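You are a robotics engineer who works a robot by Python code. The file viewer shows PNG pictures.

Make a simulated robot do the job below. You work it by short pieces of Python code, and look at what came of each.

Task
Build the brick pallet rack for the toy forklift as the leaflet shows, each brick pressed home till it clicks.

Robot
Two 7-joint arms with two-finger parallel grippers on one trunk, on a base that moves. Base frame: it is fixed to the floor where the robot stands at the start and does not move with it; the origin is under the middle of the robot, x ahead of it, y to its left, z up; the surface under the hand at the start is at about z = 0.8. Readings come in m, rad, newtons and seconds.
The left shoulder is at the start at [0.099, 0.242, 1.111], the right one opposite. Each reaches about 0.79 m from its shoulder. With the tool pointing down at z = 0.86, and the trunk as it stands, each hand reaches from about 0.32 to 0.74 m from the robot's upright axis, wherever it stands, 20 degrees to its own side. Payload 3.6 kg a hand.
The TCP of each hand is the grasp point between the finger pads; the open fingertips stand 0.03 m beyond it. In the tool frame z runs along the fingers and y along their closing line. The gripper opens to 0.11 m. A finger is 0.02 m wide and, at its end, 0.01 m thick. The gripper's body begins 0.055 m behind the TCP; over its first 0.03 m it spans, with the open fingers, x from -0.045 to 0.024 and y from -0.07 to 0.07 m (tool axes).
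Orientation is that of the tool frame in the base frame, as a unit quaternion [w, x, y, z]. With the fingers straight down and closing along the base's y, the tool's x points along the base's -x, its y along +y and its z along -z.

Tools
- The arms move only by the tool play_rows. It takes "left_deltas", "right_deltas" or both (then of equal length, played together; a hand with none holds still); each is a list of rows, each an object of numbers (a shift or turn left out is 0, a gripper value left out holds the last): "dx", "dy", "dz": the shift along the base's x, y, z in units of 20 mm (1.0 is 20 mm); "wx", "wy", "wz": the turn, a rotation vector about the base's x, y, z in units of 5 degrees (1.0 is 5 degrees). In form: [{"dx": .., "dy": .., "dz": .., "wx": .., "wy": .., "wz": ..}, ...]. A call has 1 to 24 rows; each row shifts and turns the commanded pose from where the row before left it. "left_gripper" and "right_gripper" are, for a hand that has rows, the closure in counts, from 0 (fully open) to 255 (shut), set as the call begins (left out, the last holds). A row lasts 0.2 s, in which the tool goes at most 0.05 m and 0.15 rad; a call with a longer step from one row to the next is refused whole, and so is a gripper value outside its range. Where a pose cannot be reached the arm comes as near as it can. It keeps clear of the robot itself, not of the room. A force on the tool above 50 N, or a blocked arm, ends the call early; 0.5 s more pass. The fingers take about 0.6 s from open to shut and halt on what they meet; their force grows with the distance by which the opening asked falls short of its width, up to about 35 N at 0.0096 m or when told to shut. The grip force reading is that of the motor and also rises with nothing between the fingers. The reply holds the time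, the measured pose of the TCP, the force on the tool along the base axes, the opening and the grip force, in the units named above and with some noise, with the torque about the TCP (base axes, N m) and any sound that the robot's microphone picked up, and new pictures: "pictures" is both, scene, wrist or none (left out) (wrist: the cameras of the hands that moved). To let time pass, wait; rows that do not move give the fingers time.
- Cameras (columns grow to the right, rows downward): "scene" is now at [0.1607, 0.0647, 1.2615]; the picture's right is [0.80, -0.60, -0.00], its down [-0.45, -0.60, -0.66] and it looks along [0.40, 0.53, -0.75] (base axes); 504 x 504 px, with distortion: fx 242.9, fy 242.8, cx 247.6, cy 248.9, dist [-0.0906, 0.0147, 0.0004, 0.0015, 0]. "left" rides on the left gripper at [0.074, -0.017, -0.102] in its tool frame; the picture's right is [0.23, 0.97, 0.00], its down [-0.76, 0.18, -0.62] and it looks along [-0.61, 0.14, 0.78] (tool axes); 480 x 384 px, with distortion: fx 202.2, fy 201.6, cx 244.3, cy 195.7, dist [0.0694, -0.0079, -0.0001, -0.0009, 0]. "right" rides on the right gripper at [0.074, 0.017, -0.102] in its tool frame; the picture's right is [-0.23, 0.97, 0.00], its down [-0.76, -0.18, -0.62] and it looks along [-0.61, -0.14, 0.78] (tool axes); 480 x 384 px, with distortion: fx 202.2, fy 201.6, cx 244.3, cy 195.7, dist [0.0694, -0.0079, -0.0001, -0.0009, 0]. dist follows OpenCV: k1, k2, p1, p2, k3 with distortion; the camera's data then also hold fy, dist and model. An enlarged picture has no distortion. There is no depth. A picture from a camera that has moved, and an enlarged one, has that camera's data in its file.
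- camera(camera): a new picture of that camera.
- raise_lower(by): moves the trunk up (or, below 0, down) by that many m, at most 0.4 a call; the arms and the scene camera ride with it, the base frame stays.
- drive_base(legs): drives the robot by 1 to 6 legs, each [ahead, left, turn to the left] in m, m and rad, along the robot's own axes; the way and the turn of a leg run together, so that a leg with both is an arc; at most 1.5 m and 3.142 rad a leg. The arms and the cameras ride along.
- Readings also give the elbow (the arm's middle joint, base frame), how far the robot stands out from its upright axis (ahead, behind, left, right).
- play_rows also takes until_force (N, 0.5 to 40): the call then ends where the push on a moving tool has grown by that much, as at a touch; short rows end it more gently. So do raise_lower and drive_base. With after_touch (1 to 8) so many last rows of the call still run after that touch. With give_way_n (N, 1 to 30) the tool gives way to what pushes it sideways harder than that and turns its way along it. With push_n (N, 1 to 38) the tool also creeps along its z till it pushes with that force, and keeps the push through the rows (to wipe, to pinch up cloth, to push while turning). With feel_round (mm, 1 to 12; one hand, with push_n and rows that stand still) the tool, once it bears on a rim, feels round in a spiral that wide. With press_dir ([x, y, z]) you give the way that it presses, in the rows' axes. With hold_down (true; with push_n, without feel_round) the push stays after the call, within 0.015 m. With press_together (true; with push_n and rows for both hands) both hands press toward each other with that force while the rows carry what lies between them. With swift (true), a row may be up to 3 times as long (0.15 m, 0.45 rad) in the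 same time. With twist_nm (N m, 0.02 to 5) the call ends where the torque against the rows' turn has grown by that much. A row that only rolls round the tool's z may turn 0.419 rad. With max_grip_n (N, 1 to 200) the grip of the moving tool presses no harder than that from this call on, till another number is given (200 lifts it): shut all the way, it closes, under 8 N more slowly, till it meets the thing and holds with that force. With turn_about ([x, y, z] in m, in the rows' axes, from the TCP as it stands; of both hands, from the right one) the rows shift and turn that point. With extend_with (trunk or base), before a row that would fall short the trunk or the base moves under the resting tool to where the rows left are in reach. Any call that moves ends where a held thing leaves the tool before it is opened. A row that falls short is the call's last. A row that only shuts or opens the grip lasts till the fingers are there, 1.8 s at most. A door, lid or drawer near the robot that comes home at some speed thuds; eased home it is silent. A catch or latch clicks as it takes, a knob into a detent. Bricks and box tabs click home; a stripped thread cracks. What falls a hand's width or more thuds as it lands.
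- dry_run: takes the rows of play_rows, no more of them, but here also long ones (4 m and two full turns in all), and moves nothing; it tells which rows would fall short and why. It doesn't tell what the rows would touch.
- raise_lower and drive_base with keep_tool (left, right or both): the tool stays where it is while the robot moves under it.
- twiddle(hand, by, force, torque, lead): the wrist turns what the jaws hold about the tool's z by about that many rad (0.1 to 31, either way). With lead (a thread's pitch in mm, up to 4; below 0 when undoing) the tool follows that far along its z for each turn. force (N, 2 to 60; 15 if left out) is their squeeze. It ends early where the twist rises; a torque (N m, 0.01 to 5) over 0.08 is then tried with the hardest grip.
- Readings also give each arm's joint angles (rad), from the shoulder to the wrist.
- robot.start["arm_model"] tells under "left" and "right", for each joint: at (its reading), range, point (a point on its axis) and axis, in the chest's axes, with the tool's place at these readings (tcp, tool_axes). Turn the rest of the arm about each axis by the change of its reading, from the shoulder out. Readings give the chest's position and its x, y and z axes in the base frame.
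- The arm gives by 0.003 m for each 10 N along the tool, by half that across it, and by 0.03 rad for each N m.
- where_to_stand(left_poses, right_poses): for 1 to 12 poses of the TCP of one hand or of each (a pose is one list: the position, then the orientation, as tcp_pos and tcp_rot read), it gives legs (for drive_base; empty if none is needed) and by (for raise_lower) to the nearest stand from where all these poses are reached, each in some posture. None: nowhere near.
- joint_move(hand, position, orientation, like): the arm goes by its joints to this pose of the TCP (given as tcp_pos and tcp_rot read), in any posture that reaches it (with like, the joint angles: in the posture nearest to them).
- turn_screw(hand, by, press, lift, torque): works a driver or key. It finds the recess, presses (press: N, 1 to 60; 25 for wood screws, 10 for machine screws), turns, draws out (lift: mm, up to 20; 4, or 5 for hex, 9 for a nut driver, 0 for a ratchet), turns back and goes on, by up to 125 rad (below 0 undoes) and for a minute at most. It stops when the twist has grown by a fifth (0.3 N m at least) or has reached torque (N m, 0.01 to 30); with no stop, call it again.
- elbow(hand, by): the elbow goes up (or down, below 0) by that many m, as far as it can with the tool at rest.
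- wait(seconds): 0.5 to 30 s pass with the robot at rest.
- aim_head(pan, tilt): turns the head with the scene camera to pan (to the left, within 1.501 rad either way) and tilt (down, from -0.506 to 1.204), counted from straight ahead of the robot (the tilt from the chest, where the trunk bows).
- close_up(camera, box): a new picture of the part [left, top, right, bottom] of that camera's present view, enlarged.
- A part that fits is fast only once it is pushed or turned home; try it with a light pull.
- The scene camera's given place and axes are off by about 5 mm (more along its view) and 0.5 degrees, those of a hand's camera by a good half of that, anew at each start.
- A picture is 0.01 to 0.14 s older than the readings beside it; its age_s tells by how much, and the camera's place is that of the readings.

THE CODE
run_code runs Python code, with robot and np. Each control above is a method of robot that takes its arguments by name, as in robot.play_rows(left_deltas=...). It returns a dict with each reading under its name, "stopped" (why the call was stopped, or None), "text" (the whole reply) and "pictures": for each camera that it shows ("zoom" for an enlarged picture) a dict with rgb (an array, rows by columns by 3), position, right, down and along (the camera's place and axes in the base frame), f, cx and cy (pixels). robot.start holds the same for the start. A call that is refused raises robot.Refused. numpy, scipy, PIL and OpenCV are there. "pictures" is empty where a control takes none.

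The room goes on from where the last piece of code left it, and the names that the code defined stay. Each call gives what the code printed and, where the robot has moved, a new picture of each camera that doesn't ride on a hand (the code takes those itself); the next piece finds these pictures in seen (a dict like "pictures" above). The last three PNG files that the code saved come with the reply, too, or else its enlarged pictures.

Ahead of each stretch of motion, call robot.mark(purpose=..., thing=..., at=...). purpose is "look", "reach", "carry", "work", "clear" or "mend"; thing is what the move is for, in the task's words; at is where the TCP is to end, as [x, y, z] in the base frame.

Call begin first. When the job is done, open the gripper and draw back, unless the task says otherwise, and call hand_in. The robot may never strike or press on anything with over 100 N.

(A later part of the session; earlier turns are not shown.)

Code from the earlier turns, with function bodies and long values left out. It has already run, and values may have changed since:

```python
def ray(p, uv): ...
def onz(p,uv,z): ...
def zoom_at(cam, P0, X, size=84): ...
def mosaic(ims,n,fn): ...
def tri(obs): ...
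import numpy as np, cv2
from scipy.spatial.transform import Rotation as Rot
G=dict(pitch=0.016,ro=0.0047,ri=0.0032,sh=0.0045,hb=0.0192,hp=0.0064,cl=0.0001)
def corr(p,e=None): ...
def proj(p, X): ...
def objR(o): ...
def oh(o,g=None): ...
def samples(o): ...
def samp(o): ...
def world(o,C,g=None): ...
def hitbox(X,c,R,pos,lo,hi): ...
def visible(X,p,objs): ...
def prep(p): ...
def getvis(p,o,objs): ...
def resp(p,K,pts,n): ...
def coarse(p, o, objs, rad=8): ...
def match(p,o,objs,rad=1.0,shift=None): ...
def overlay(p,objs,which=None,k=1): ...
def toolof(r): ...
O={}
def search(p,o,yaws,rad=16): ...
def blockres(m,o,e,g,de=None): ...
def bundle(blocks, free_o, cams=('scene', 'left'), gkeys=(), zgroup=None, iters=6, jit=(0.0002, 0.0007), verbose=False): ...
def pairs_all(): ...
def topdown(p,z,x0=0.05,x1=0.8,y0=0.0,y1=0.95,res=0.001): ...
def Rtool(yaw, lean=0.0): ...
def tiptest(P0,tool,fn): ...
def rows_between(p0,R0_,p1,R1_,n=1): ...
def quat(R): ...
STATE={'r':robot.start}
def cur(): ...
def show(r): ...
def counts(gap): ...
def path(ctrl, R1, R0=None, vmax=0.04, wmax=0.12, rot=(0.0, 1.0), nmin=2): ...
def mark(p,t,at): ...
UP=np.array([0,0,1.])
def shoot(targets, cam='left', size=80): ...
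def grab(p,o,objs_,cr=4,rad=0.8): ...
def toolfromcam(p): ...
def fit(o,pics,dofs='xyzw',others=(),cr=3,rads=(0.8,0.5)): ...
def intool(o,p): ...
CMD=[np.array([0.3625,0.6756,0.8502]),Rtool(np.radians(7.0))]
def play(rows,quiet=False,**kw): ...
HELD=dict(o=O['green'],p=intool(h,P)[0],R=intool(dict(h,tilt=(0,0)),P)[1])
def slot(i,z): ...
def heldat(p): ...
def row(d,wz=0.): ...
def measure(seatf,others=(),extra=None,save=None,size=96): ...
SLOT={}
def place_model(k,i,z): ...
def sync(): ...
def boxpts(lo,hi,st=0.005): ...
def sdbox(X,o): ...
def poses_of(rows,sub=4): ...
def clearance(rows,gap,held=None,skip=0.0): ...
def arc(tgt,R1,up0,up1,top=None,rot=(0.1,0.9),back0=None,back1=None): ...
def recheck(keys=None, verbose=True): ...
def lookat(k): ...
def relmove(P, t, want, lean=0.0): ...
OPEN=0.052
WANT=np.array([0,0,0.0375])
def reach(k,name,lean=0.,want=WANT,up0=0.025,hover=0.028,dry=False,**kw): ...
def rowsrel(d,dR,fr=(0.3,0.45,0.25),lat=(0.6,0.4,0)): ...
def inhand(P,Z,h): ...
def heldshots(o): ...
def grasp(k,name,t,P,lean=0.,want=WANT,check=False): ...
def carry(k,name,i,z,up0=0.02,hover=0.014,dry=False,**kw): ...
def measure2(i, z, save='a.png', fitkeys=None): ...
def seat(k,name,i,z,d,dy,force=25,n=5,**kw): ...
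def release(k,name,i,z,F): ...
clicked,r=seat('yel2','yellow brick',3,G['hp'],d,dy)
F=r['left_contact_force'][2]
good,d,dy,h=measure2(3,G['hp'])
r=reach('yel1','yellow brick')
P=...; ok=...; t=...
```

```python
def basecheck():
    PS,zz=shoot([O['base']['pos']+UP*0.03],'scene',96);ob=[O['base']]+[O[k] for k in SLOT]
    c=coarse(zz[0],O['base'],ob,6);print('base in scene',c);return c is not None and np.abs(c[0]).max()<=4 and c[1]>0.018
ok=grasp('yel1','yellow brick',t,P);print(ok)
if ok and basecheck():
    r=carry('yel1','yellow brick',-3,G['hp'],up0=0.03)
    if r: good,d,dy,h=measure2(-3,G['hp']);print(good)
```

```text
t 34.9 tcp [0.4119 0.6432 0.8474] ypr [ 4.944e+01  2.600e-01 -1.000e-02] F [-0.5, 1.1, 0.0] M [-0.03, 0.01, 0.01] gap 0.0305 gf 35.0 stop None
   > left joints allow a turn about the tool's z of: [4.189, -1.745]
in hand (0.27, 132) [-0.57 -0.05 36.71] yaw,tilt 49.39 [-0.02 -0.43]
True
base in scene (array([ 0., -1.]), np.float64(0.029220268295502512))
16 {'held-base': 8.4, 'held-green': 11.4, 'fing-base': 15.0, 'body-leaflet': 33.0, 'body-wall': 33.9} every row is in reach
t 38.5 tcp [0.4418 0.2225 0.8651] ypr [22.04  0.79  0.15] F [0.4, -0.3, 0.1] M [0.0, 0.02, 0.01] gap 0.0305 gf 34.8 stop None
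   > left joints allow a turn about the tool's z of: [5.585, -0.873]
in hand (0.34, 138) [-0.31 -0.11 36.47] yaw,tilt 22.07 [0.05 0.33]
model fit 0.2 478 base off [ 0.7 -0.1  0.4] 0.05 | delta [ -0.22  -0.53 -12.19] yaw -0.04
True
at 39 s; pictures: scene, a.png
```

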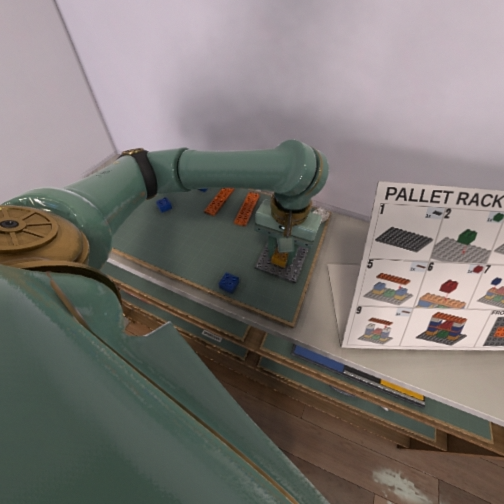

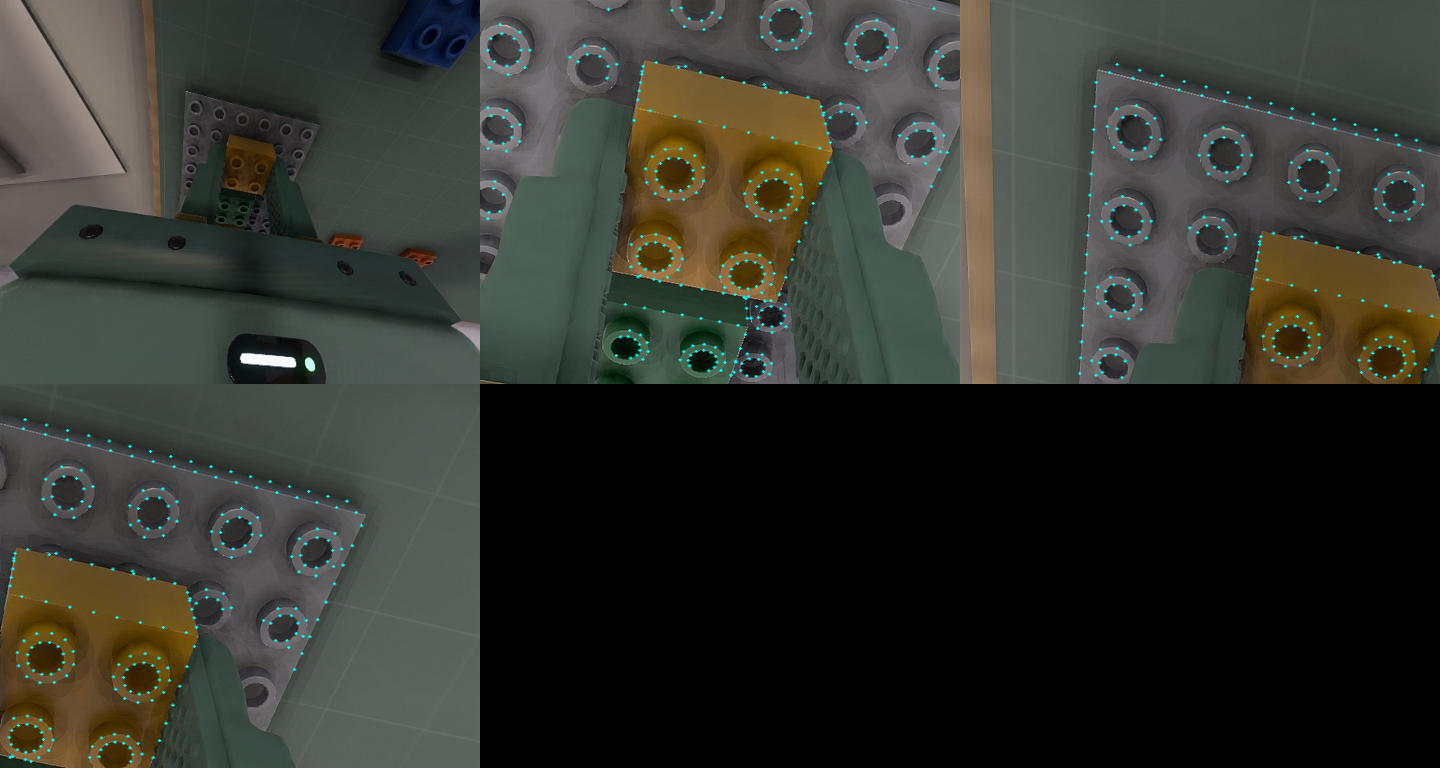

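```python
clicked,r=seat('yel1','yellow brick',-3,G['hp'],d,dy);F=r['left_contact_force'][2]
good,d,dy,h=measure2(-3,G['hp']);print(clicked,good)
if clicked and good and np.abs(d).max()<0.0008:
    release('yel1','yellow brick',-3,G['hp'],F)
    for ln in (0,-8,-12,-16,-20):
        print(ln);reach('blueD','blue brick',np.radians(ln),dry=True)
```

```text
t 39.4 tcp [0.4418 0.2207 0.8563] ypr [22.15  0.81  0.04] F [-0.6, 2.0, 1.4] M [0.03, 0.05, -0.01] gap 0.0305 gf 34.8 stop None
   > left joints allow a turn about the tool's z of: [5.585, -0.873]
t 40.6 tcp [0.4412 0.2194 0.8525] ypr [22.01  0.49 -0.14] F [-2.2, 0.7, 23.9] M [0.01, 0.08, 0.05] gap 0.0305 gf 34.6 stop None
   > left joints allow a turn about the tool's z of: [5.585, -0.873]
   > heard: click
in hand (0.29, 133) [-0.45 -0.06 36.61] yaw,tilt 21.99 [ 0.15 -0.15]
model fit 0.3 421 base off [-1.1 -0.9  0.9] -0.04 | delta [-0.08 -0.01 -0.07] yaw -0.0
True True
eased [-4.5, 1.0, 5.9]
t 42.4 tcp [0.4413 0.2194 0.8524] ypr [2.204e+01 7.000e-01 2.000e-02] F [0.4, -0.1, 0.0] M [-0.02, -0.02, 0.0] gap 0.0522 gf 0.1 stop None
   > left joints allow a turn about the tool's z of: [5.585, -0.873]
0
8 {'fing-base': -0.1, 'fing-yel1': 8.9, 'fing-blueD': 10.0, 'body-leaflet': 31.0} left hand would fall short: row 7 (row 7: joint 4 at its end (1 is at the shoulder); short by 0.016 m and 0.0 rad; the last pose is in reach with the trunk moved by 0.05 m; with extend_with the robot looks for a place from which the rows are in reach)
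NOT RUN []
-8
8 {'fing-base': -0.1, 'fing-yel1': 8.9, 'fing-blueD': 10.0, 'body-leaflet': 31.0} every row is in reach
NOT RUN []
-12
8 {'fing-base': -0.1, 'fing-yel1': 8.9, 'fing-blueD': 10.0, 'body-leaflet': 31.0} every row is in reach
NOT RUN []
-16
8 {'fing-base': -0.1, 'fing-yel1': 8.9, 'fing-blueD': 10.0, 'body-leaflet': 31.0} every row is in reach
NOT RUN []
-20
8 {'fing-base': -0.1, 'fing-yel1': 8.9, 'fing-blueD': 10.0, 'body-leaflet': 31.0} every row is in reach
NOT RUN []
at 42 s; pictures: scene, a.png
```

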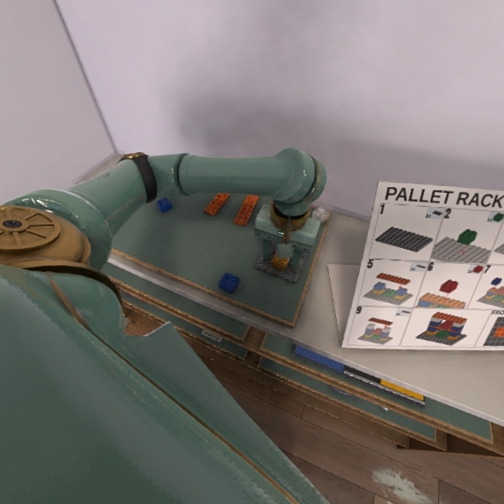

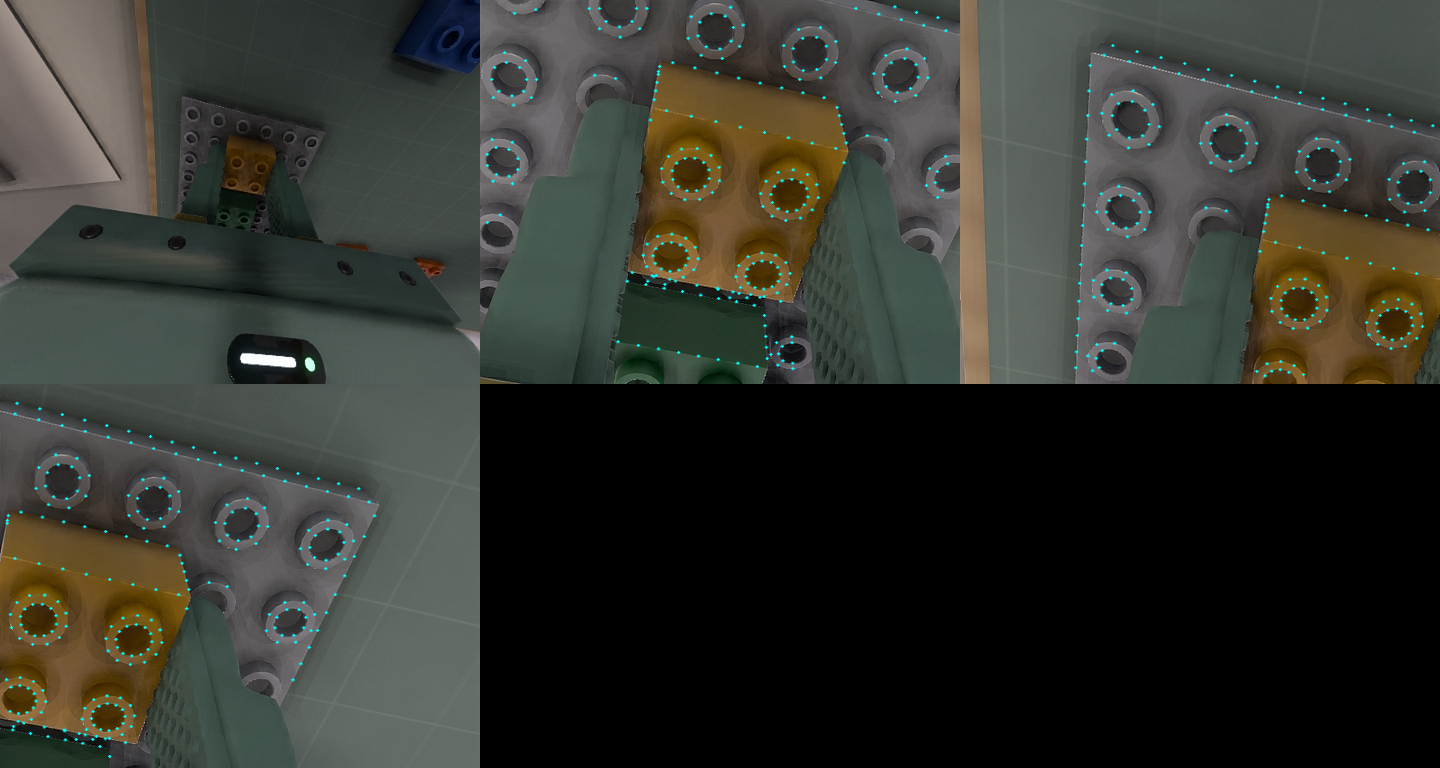

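```python
def wantfor(lean):
    return np.array([0,0,0.03-0.0052/np.cos(lean)])+Rtool(0,lean).T@[0,0,-0.013]
LEAN=[0.]
def carry(k,name,i,z,up0=0.02,hover=0.014,dry=False,**kw):
    b=O['base'];R1=Rtool(b['yaw'],LEAN[0]);e=Rot.from_matrix(Rot.from_euler('z',-b['yaw']).as_matrix()@R1@HELD['R']).as_rotvec()
    print('in-hand turn',np.degrees(e).round(2))
    if np.abs(e).max()>np.radians(1.2): R1=objR(dict(b,tilt=(0,0)))@HELD['R'].T
    g=slot(i,z)-R1@HELD['p']-UP*0.0015;tgt=g+UP*hover
    rows,Q=arc(tgt,R1,up0,0.012,**kw)
    c=clearance(rows,0.031,HELD);c0=clearance([],0.031,HELD);dr=robot.dry_run(left_deltas=rows+[row(-UP*(hover+0.008))])['text'];print(len(rows),c,dr)
    bad=[kk for kk,v in c.items() if v<5 and v<c0.get(kk,99)-0.3]
    if dry or 'every row' not in dr or bad: print('NOT RUN',bad);return None
    mark('carry',name,g);return play(rows)
def give(F):
    tR=CMD[1];return tR@(np.array([.00017,.00017,.00034])*(tR.T@np.array(F,float)))
def seat(k,name,i,z,d,dy,force=25,n=5,**kw):
    g=CMD[0]+d;mark('carry',name,g+UP*0.003)
    r=play(rowsrel(d+UP*0.0032,Rot.from_euler('z',dy).as_matrix(),fr=(0.25,0.4,0.35),lat=(0.7,0.3,0)))
    if r['stopped'] or r['left_contact_force'][2]>8: return False,r
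    mark('work',name,g)
    if abs(LEAN[0])>0.01:
        v=give([0,0,-force])-UP*0.0032;kw['press_dir']=[float(x) for x in v/np.linalg.norm(v)]
    r=play([{}]*n,push_n=force,**kw)
    return 'click' in r['text'],r
def release(k,name,i,z,F):
    mark('clear',name,cur()[0])
    e=give([0,0,max(0,F-1)*1.06])
    r=play([row(e/2)]*2,quiet=True);print('eased',r['left_contact_force'])
    r=play([{}],left_gripper=counts(OPEN))
    CMD[0],CMD[1]=cur()[0].copy(),cur()[1].copy()
    place_model(k,i,z);HELD.clear()
LEAN[0]=np.radians(-10);W=wantfor(LEAN[0]);print(W)
r=reach('blueD','blue brick',LEAN[0],W)
if r:
    ok,t,P,Z=lookat('blueD');print(ok,relmove(P,t,W,LEAN[0])[0])
    mosaic([P['rgb'],overlay(Z[0],[t])],2,'a.png')
```

```text
[-0.00225743  0.          0.03752228]
8 {'fing-base': -0.1, 'fing-yel1': 8.9, 'fing-blueD': 10.0, 'body-leaflet': 31.0} every row is in reach
t 44.4 tcp [0.3283 0.2655 0.875 ] ypr [19.68  9.93  0.44] F [0.2, -0.3, 0.4] M [-0.01, -0.01, 0.0] gap 0.0522 gf 0.0 stop None
   > left joints allow a turn about the tool's z of: [5.76, -0.873]
blueD score 0.0286 (0.38, 159) off [ 0.3 -0.9  1.4] -0.08 intool [-6.  -2.5 63.5]
True [ 0.00010178 -0.00205138 -0.02630198]
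at 44 s; pictures: scene, a.png
```

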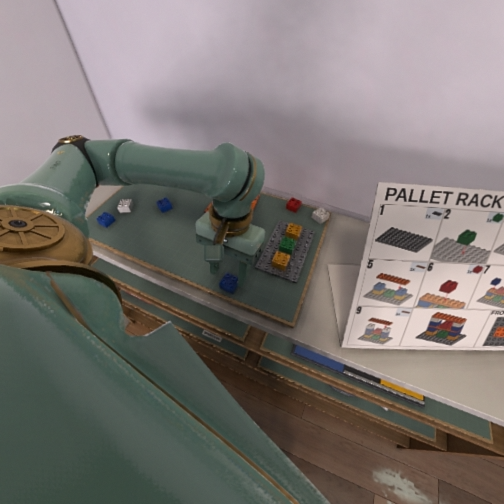

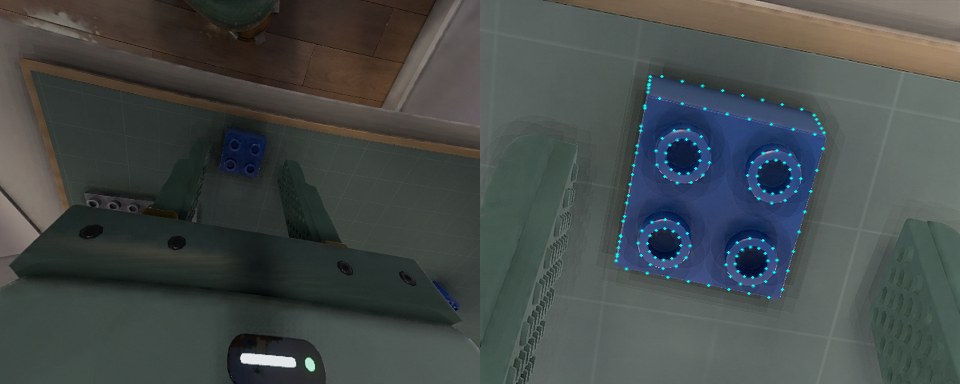

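```python
Z1=G['hp']+G['hb']
ok=grasp('blueD','blue brick',t,P,LEAN[0],W);print(ok)
if ok and basecheck():
    r=carry('blueD','blue brick',3,Z1,up0=0.025)
    if r: good,d,dy,h=measure2(3,Z1);print(good)
```

```text
t 46.0 tcp [0.3292 0.2608 0.8474] ypr [19.68  9.93  0.44] F [0.9, 1.3, 1.6] M [0.02, -0.01, -0.03] gap 0.0303 gf 35.1 stop None
   > left joints allow a turn about the tool's z of: [5.585, -0.873]
in hand (0.32, 135) [-1.65 -0.27 37.64] yaw,tilt 19.53 [-0.28 -0.14]
True
base in scene (array([ 0., -2.]), np.float64(0.029082095134543056))
in-hand turn [-0.78  0.   -0.14]
9 {'held-yel2': 8.2, 'fing-yel2': 14.5, 'held-green': 18.0} every row is in reach
t 48.4 tcp [0.5343 0.2602 0.8848] ypr [21.78 10.02  0.17] F [-1.0, -0.4, 0.1] M [0.01, 0.01, -0.01] gap 0.0303 gf 35.2 stop None
   > left joints allow a turn about the tool's z of: [5.236, -1.222]
in hand (0.28, 139) [-1.59 -0.28 37.75] yaw,tilt 21.73 [-0.74  0.37]
model fit 0.25 918 base off [ 1.2 -0.3  1.6] 0.02 | delta [  1.29  -0.8  -12.09] yaw 0.28
True
at 48 s; pictures: scene, a.png
```

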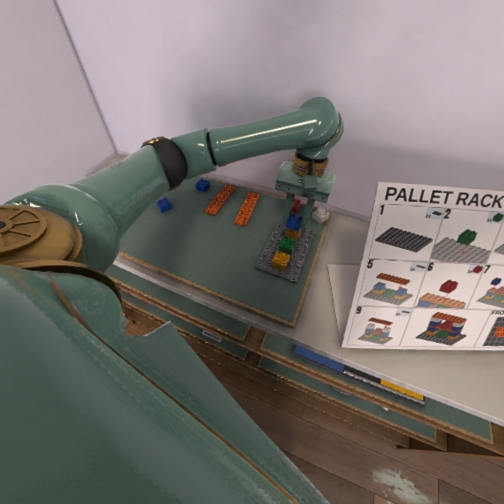

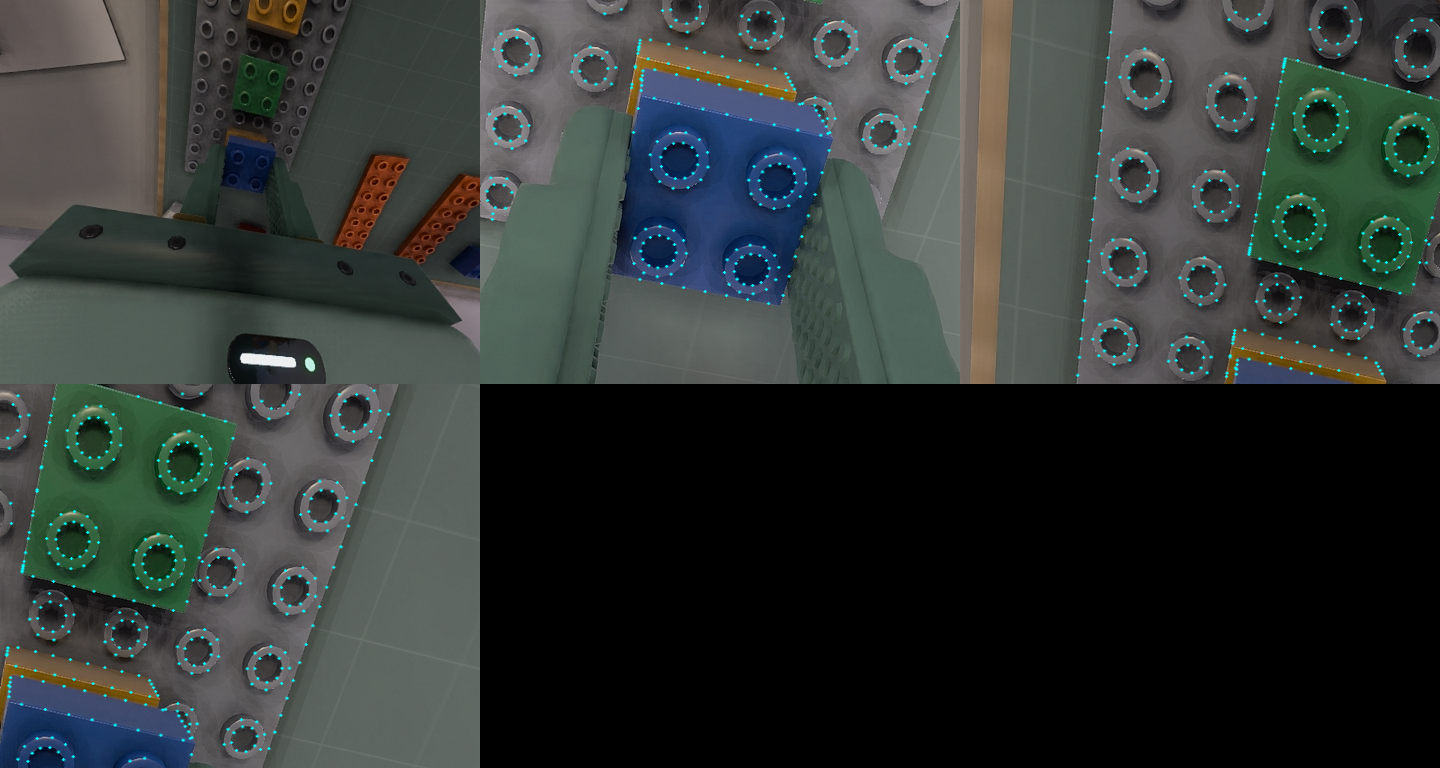

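```python
def finish(k,name,i,z,d,dy,**kw):
    clicked,r=seat(k,name,i,z,d,dy,**kw);F=r['left_contact_force'][2]
    good,d2,dy2,h=measure2(i,z,save='b.png');print('clicked',clicked,good)
    if clicked and good and np.abs(d2).max()<0.001:
        release(k,name,i,z,F);return True
    return False
def goto(k,name,lean=0.,want=None,**kw):
    global W,t,P,ok
    LEAN[0]=np.radians(lean);W=wantfor(LEAN[0]) if want is None else want;ok=False
    r=reach(k,name,LEAN[0],W,**kw)
    if r:
        ok,t,P,Z=lookat(k);print(ok,relmove(P,t,W,LEAN[0])[0])
        mosaic([P['rgb']]+[overlay(z,[t]) for z in Z],2,'a.png')
if finish('blueD','blue brick',3,Z1,d,dy): goto('blueB','blue brick')
```

```text
t 49.3 tcp [0.5373 0.2601 0.8769] ypr [22.36 10.15  0.13] F [0.2, 0.0, 1.5] M [0.02, 0.04, -0.04] gap 0.0303 gf 35.0 stop None
   > left joints allow a turn about the tool's z of: [5.236, -1.222]
t 50.4 tcp [0.5372 0.26   0.8767] ypr [22.47 10.04  0.12] F [-0.8, 2.9, 23.8] M [0.12, 0.21, -0.04] gap 0.0303 gf 34.9 stop None
   > left joints allow a turn about the tool's z of: [5.236, -1.222]
in hand (0.26, 133) [-1.57 -0.33 37.78] yaw,tilt 22.19 [-0.65  0.68]
model fit 0.25 866 base off [0.3 0.6 1.5] -0.01 | delta [-0.87 -0.19 -4.1 ] yaw -0.19
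clicked False True
at 50 s; pictures: scene, b.png
```

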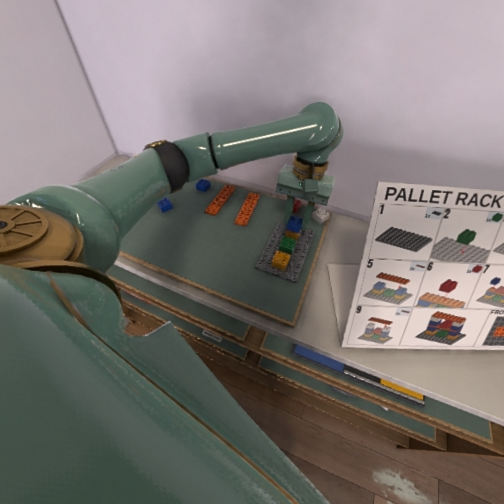

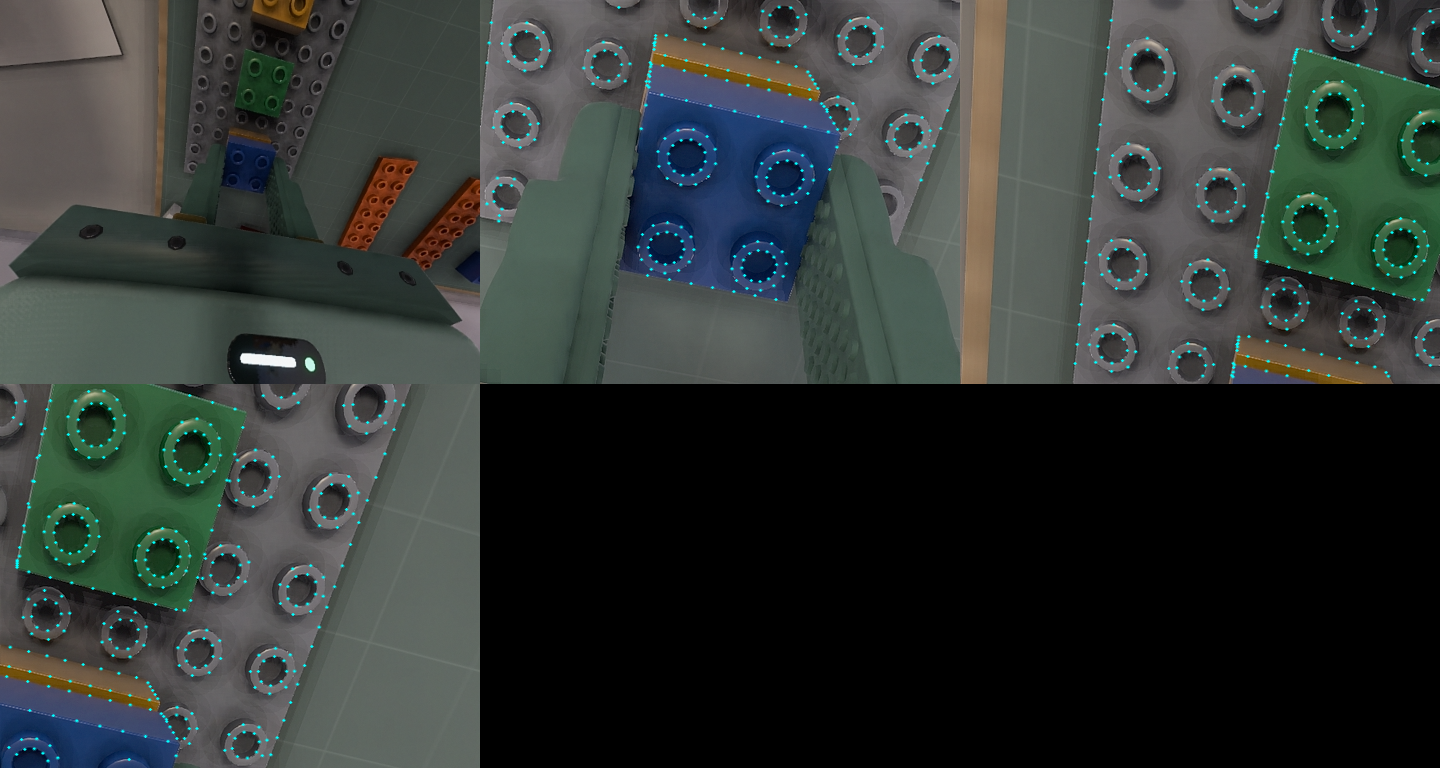

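```python
F=STATE['r']['left_contact_force'][2]
mark('mend','blue brick',cur()[0]+[-0.00087,-0.00019,0])
e=give([0,0,F*1.06])+UP*0.0008
r=play([row(e*0.6),row(e*0.4+[-0.0003,-0.00007,0]),row([-0.00057,-0.00012,0],np.radians(-0.19))])
good,d,dy,h=measure2(3,Z1)
```

```text
t 51.2 tcp [0.5372 0.2598 0.8768] ypr [22.12 10.01  0.2 ] F [-0.3, -0.4, 3.0] M [0.01, 0.02, -0.05] gap 0.0302 gf 34.6 stop None
   > left joints allow a turn about the tool's z of: [5.236, -1.222]
in hand (0.26, 137) [-1.51 -0.3  37.72] yaw,tilt 21.84 [-0.64  0.66]
model fit 0.27 869 base off [ 0.2 -0.4  0.3] -0.15 | delta [-0.87 -0.13 -4.17] yaw 0.01
at 51 s; pictures: scene, a.png
```

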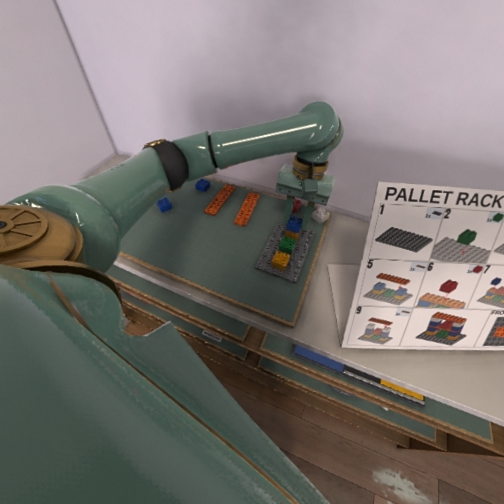

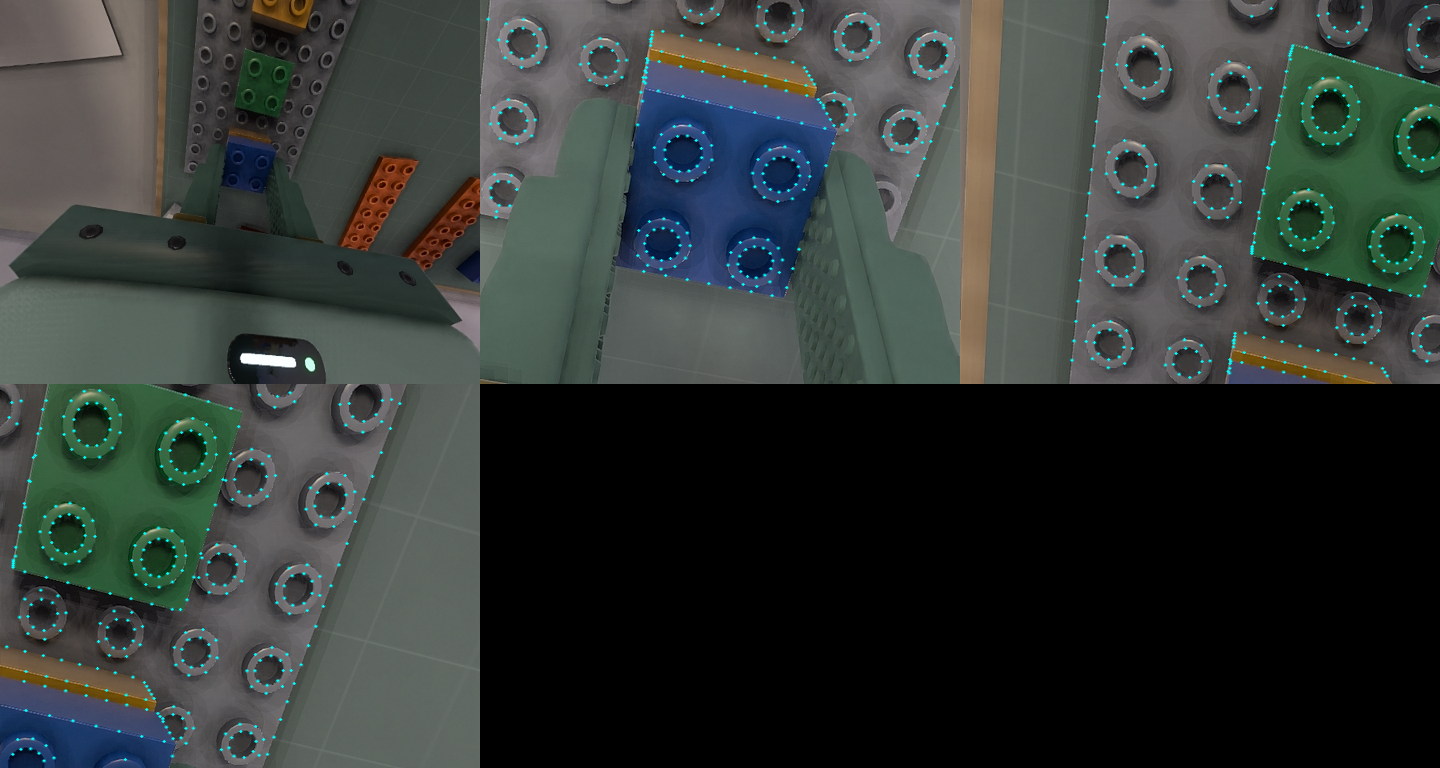

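```python
r=play([row([0,0,0.0012]),row([-0.0004,-0.00006,0.0006])])
good,d,dy,h=measure2(3,Z1)
```

```text
t 52.0 tcp [0.5351 0.2575 0.8772] ypr [21.89 10.02  0.18] F [-0.2, -0.4, -0.1] M [0.01, -0.01, 0.01] gap 0.0302 gf 35.0 stop None
   > left joints allow a turn about the tool's z of: [5.236, -1.222]
in hand (0.26, 132) [-1.55 -0.28 37.77] yaw,tilt 21.82 [-0.55  0.66]
model fit 0.26 854 base off [-0.6 -0.4 -0.8] 0.15 | delta [ 0.32  0.31 -4.29] yaw 0.17
at 52 s; pictures: scene, a.png
```

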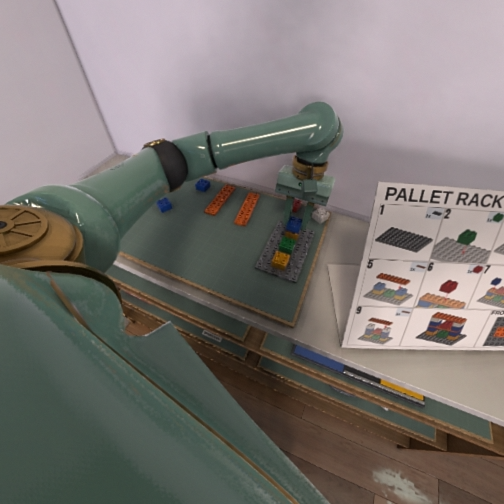

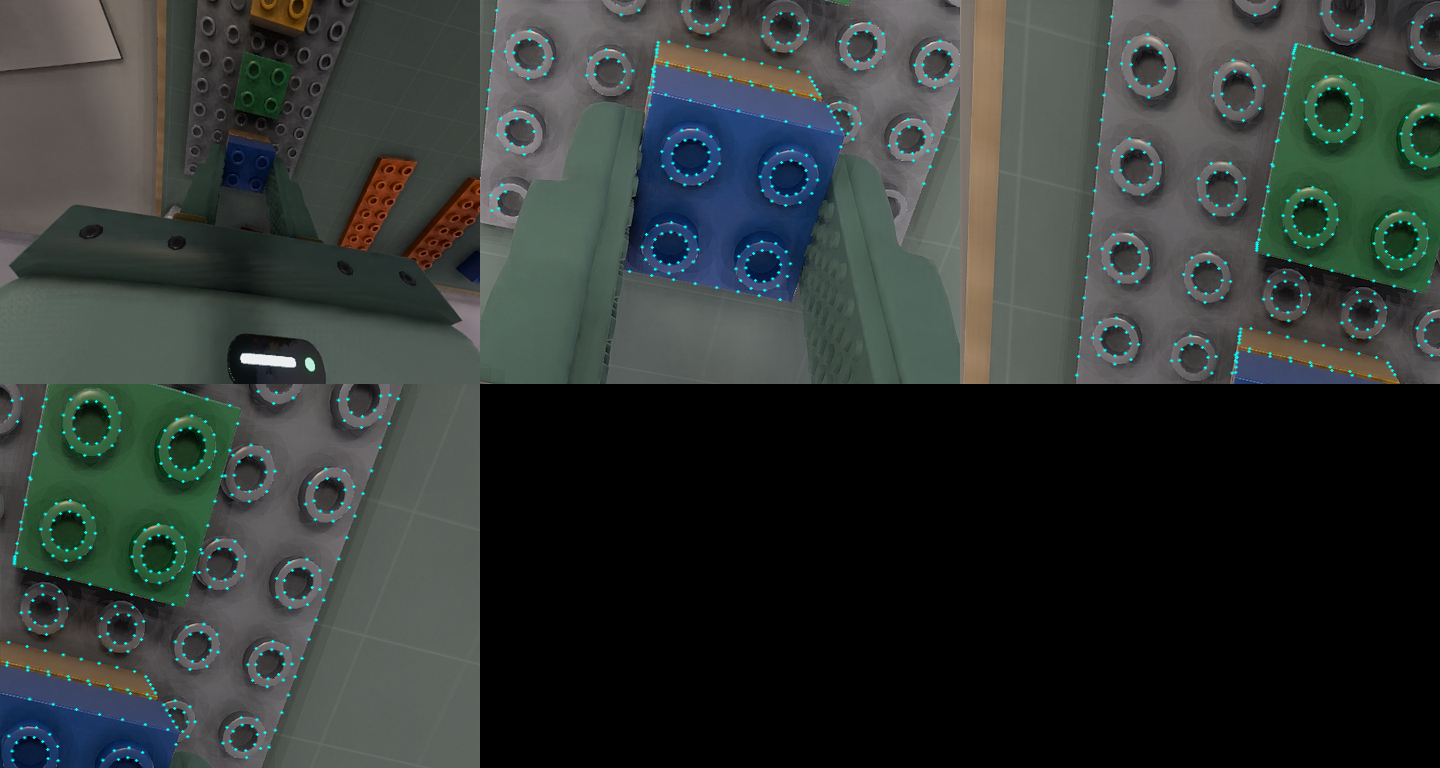

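```python
def press(k,name,i,z,force=25,n=5,**kw):
    mark('work',name,cur()[0]-UP*0.003)
    if abs(LEAN[0])>0.01:
        v=give([0,0,-force])-UP*0.0032;kw['press_dir']=[float(x) for x in v/np.linalg.norm(v)]
    r=play([{}]*n,push_n=force,**kw);F=r['left_contact_force'][2];clicked='click' in r['text']
    good,d2,dy2,h=measure2(i,z,save='b.png');print('clicked',clicked,good)
    if clicked and good and np.abs(d2).max()<0.001:
        release(k,name,i,z,F);return True
    return False
r=play([row([0.00025,0.00025,-0.0002],dy*0.5),row([0,0,-0.0011])])
good,d,dy,h=measure2(3,Z1)
if good and np.linalg.norm(d[:2])<0.00045:
    if press('blueD','blue brick',3,Z1): goto('blueB','blue brick')
```

```text
t 52.8 tcp [0.5352 0.2586 0.8765] ypr [21.89 10.02  0.18] F [0.1, 0.4, 1.8] M [0.01, 0.0, 0.01] gap 0.0302 gf 35.0 stop None
   > left joints allow a turn about the tool's z of: [5.236, -1.222]
in hand (0.27, 130) [-1.56 -0.26 37.75] yaw,tilt 21.85 [-0.53  0.69]
model fit 0.26 851 base off [ 0.8 -0.2 -0.5] -0.04 | delta [ 0.09  0.25 -3.44] yaw 0.11
t 54.1 tcp [0.5358 0.2587 0.8726] ypr [21.88  9.93  0.05] F [0.5, 2.2, 26.9] M [0.13, 0.14, -0.03] gap 0.0302 gf 35.2 stop None
   > left joints allow a turn about the tool's z of: [5.236, -1.222]
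   > heard: click
in hand (0.32, 136) [-1.55 -0.31 37.64] yaw,tilt 21.82 [-0.68  0.34]
model fit 0.3 822 base off [-0.6  0.6  0.3] 0.05 | delta [ 0.06  0.3  -0.07] yaw 0.19
clicked True True
eased [0.9, 0.1, 4.9]
t 55.8 tcp [0.5357 0.2588 0.8725] ypr [21.89 10.02  0.18] F [-0.5, 0.0, 0.4] M [-0.04, 0.0, -0.01] gap 0.0526 gf 0.1 stop None
   > left joints allow a turn about the tool's z of: [5.236, -1.222]
13 {'fing-blueD': 3.8, 'fing-yel2': 9.6, 'fing-blueB': 10.0, 'fing-base': 18.7} every row is in reach
NOT RUN ['fing-blueD']
at 56 s; pictures: scene, a.png, b.png
```

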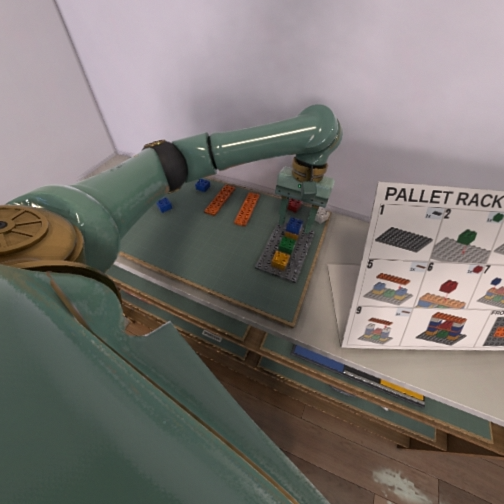

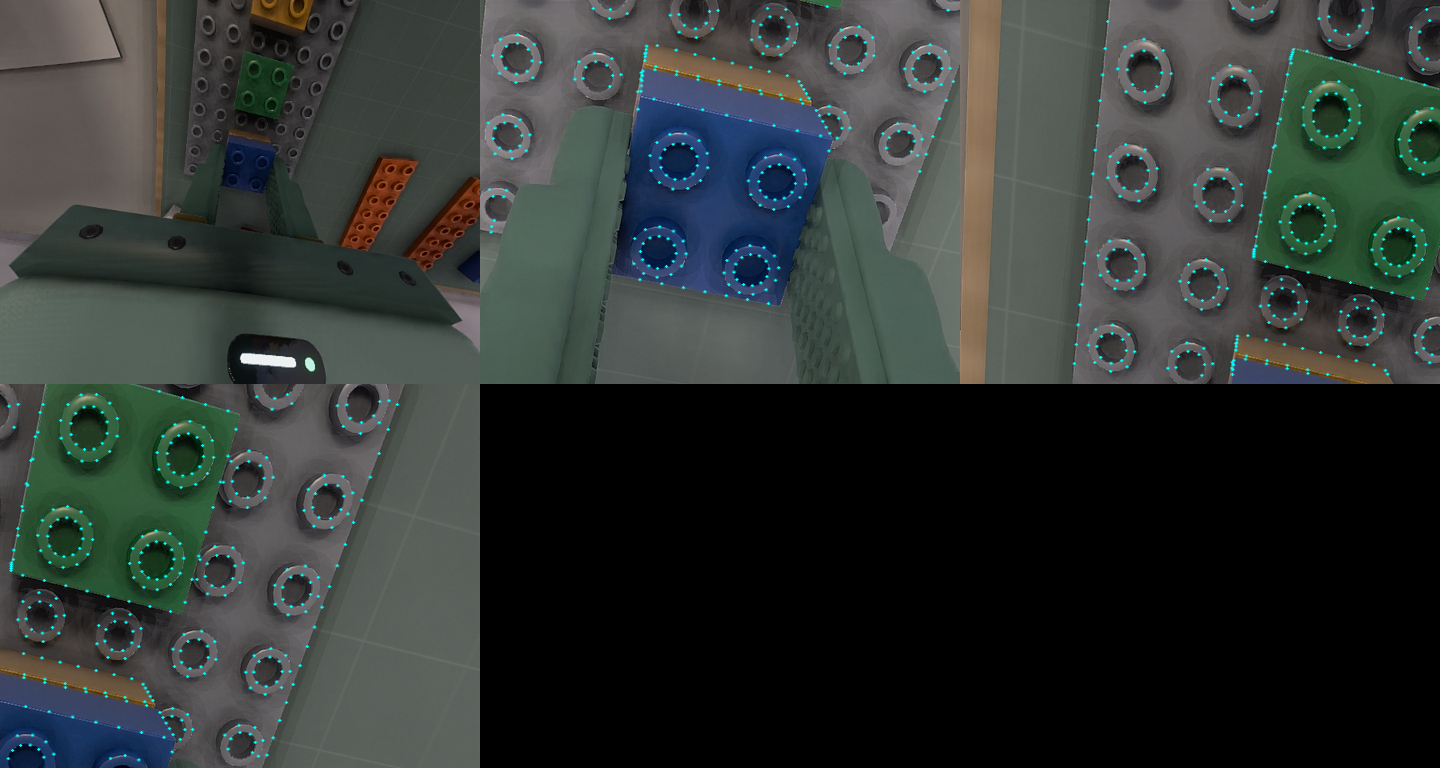

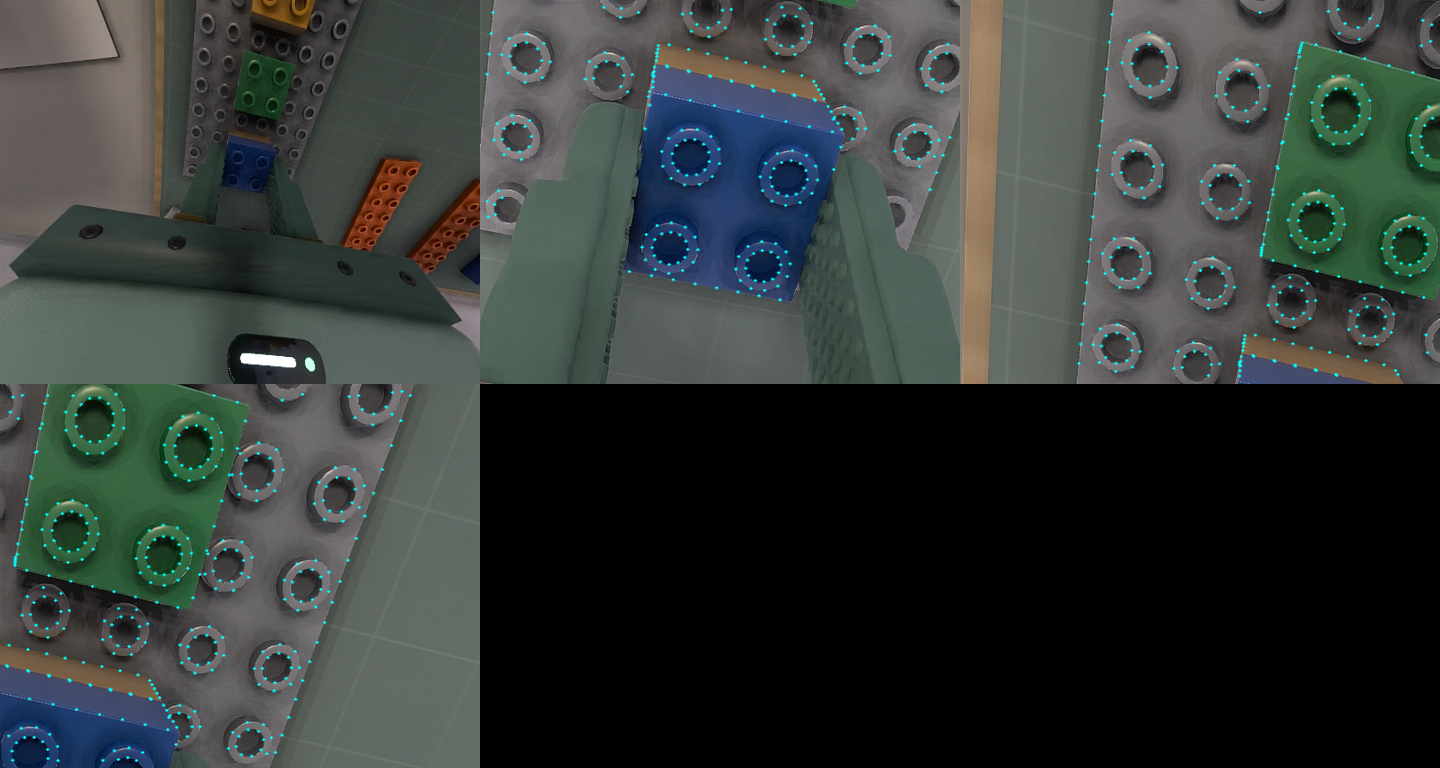

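```python
def finish(k,name,i,z,d,dy,fitkeys=None,**kw):
    mark('carry',name,CMD[0]+d+UP*0.003)
    r=play(rowsrel(d+UP*0.0058,Rot.from_euler('z',dy).as_matrix(),fr=(0.5,0.5),lat=(0.8,0.2)))
    good,d,dy,h=measure2(i,z,save='b.png',fitkeys=fitkeys)
    if not good or r['stopped'] or np.linalg.norm(d[:2])>0.002: return False
    r=play(rowsrel(d+UP*0.003,Rot.from_euler('z',dy).as_matrix(),fr=(0.25,0.75),lat=(1,0)))
    good,d,dy,h=measure2(i,z,save='b.png',fitkeys=fitkeys)
    if not good or r['stopped'] or np.linalg.norm(d[:2])>0.00055 or d[2]<-0.004: print('not entered');return False
    return press(k,name,i,z,**kw)
goto('blueB','blue brick',up0=0.034)
```

```text
15 {'fing-blueD': 6.3, 'fing-yel2': 9.7, 'fing-blueB': 10.0, 'fing-base': 18.7} every row is in reach
t 59.1 tcp [0.3578 0.5709 0.8759] ypr [-8.83 -0.02 -0.23] F [-0.1, 0.6, -0.6] M [0.01, -0.02, 0.03] gap 0.0526 gf 0.2 stop None
   > left joints allow a turn about the tool's z of: [3.316, -3.491]
blueB score 0.0265 (0.35, 159) off [ 1.   1.  -0.9] 0.02 intool [-0.5  0.2 64.6]
True [ 0.00069161 -0.00015139 -0.02680269]
at 59 s; pictures: scene, a.png
```

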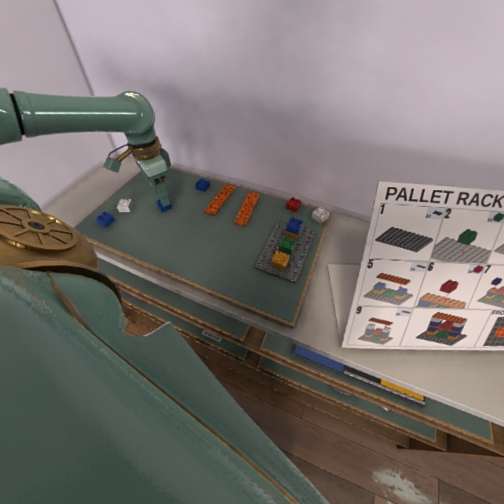

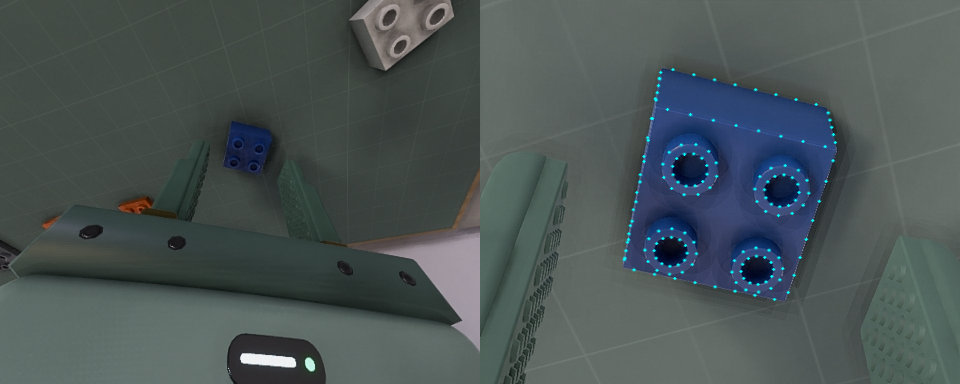

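```python
ok=grasp('blueB','blue brick',t,P,LEAN[0],W);print(ok)
if ok and basecheck():
    r=carry('blueB','blue brick',-3,Z1,up0=0.03)
    if r: good,d,dy,h=measure2(-3,Z1);print(good)
```

```text
t 60.7 tcp [0.3593 0.571  0.8476] ypr [-8.83  0.1  -0.24] F [-0.5, -0.1, 1.1] M [0.0, 0.01, 0.0] gap 0.0303 gf 34.8 stop None
   > left joints allow a turn about the tool's z of: [3.316, -2.793]
in hand (0.3, 132) [-5.700e-01 -1.000e-02  3.708e+01] yaw,tilt -8.94 [-0.13  0.06]
True
base in scene (array([-2., -1.]), np.float64(0.02869859553288153))
in-hand turn [0.13 0.11 0.03]
14 {'held-yel1': 8.3, 'fing-yel1': 15.5, 'held-green': 18.0, 'body-leaflet': 32.9} every row is in reach
t 63.9 tcp [0.4403 0.2208 0.8868] ypr [22.01  0.04 -0.22] F [0.5, 0.0, 0.3] M [-0.01, 0.0, -0.01] gap 0.0303 gf 35.3 stop None
   > left joints allow a turn about the tool's z of: [5.76, -0.698]
in hand (0.28, 132) [-0.62 -0.05 37.05] yaw,tilt 21.94 [-0.11 -0.23]
model fit 0.26 694 base off [ 1.1  1.2 -0.2] -0.06 | delta [  0.93   0.69 -12.98] yaw -0.0
True
at 64 s; pictures: scene, a.png
```

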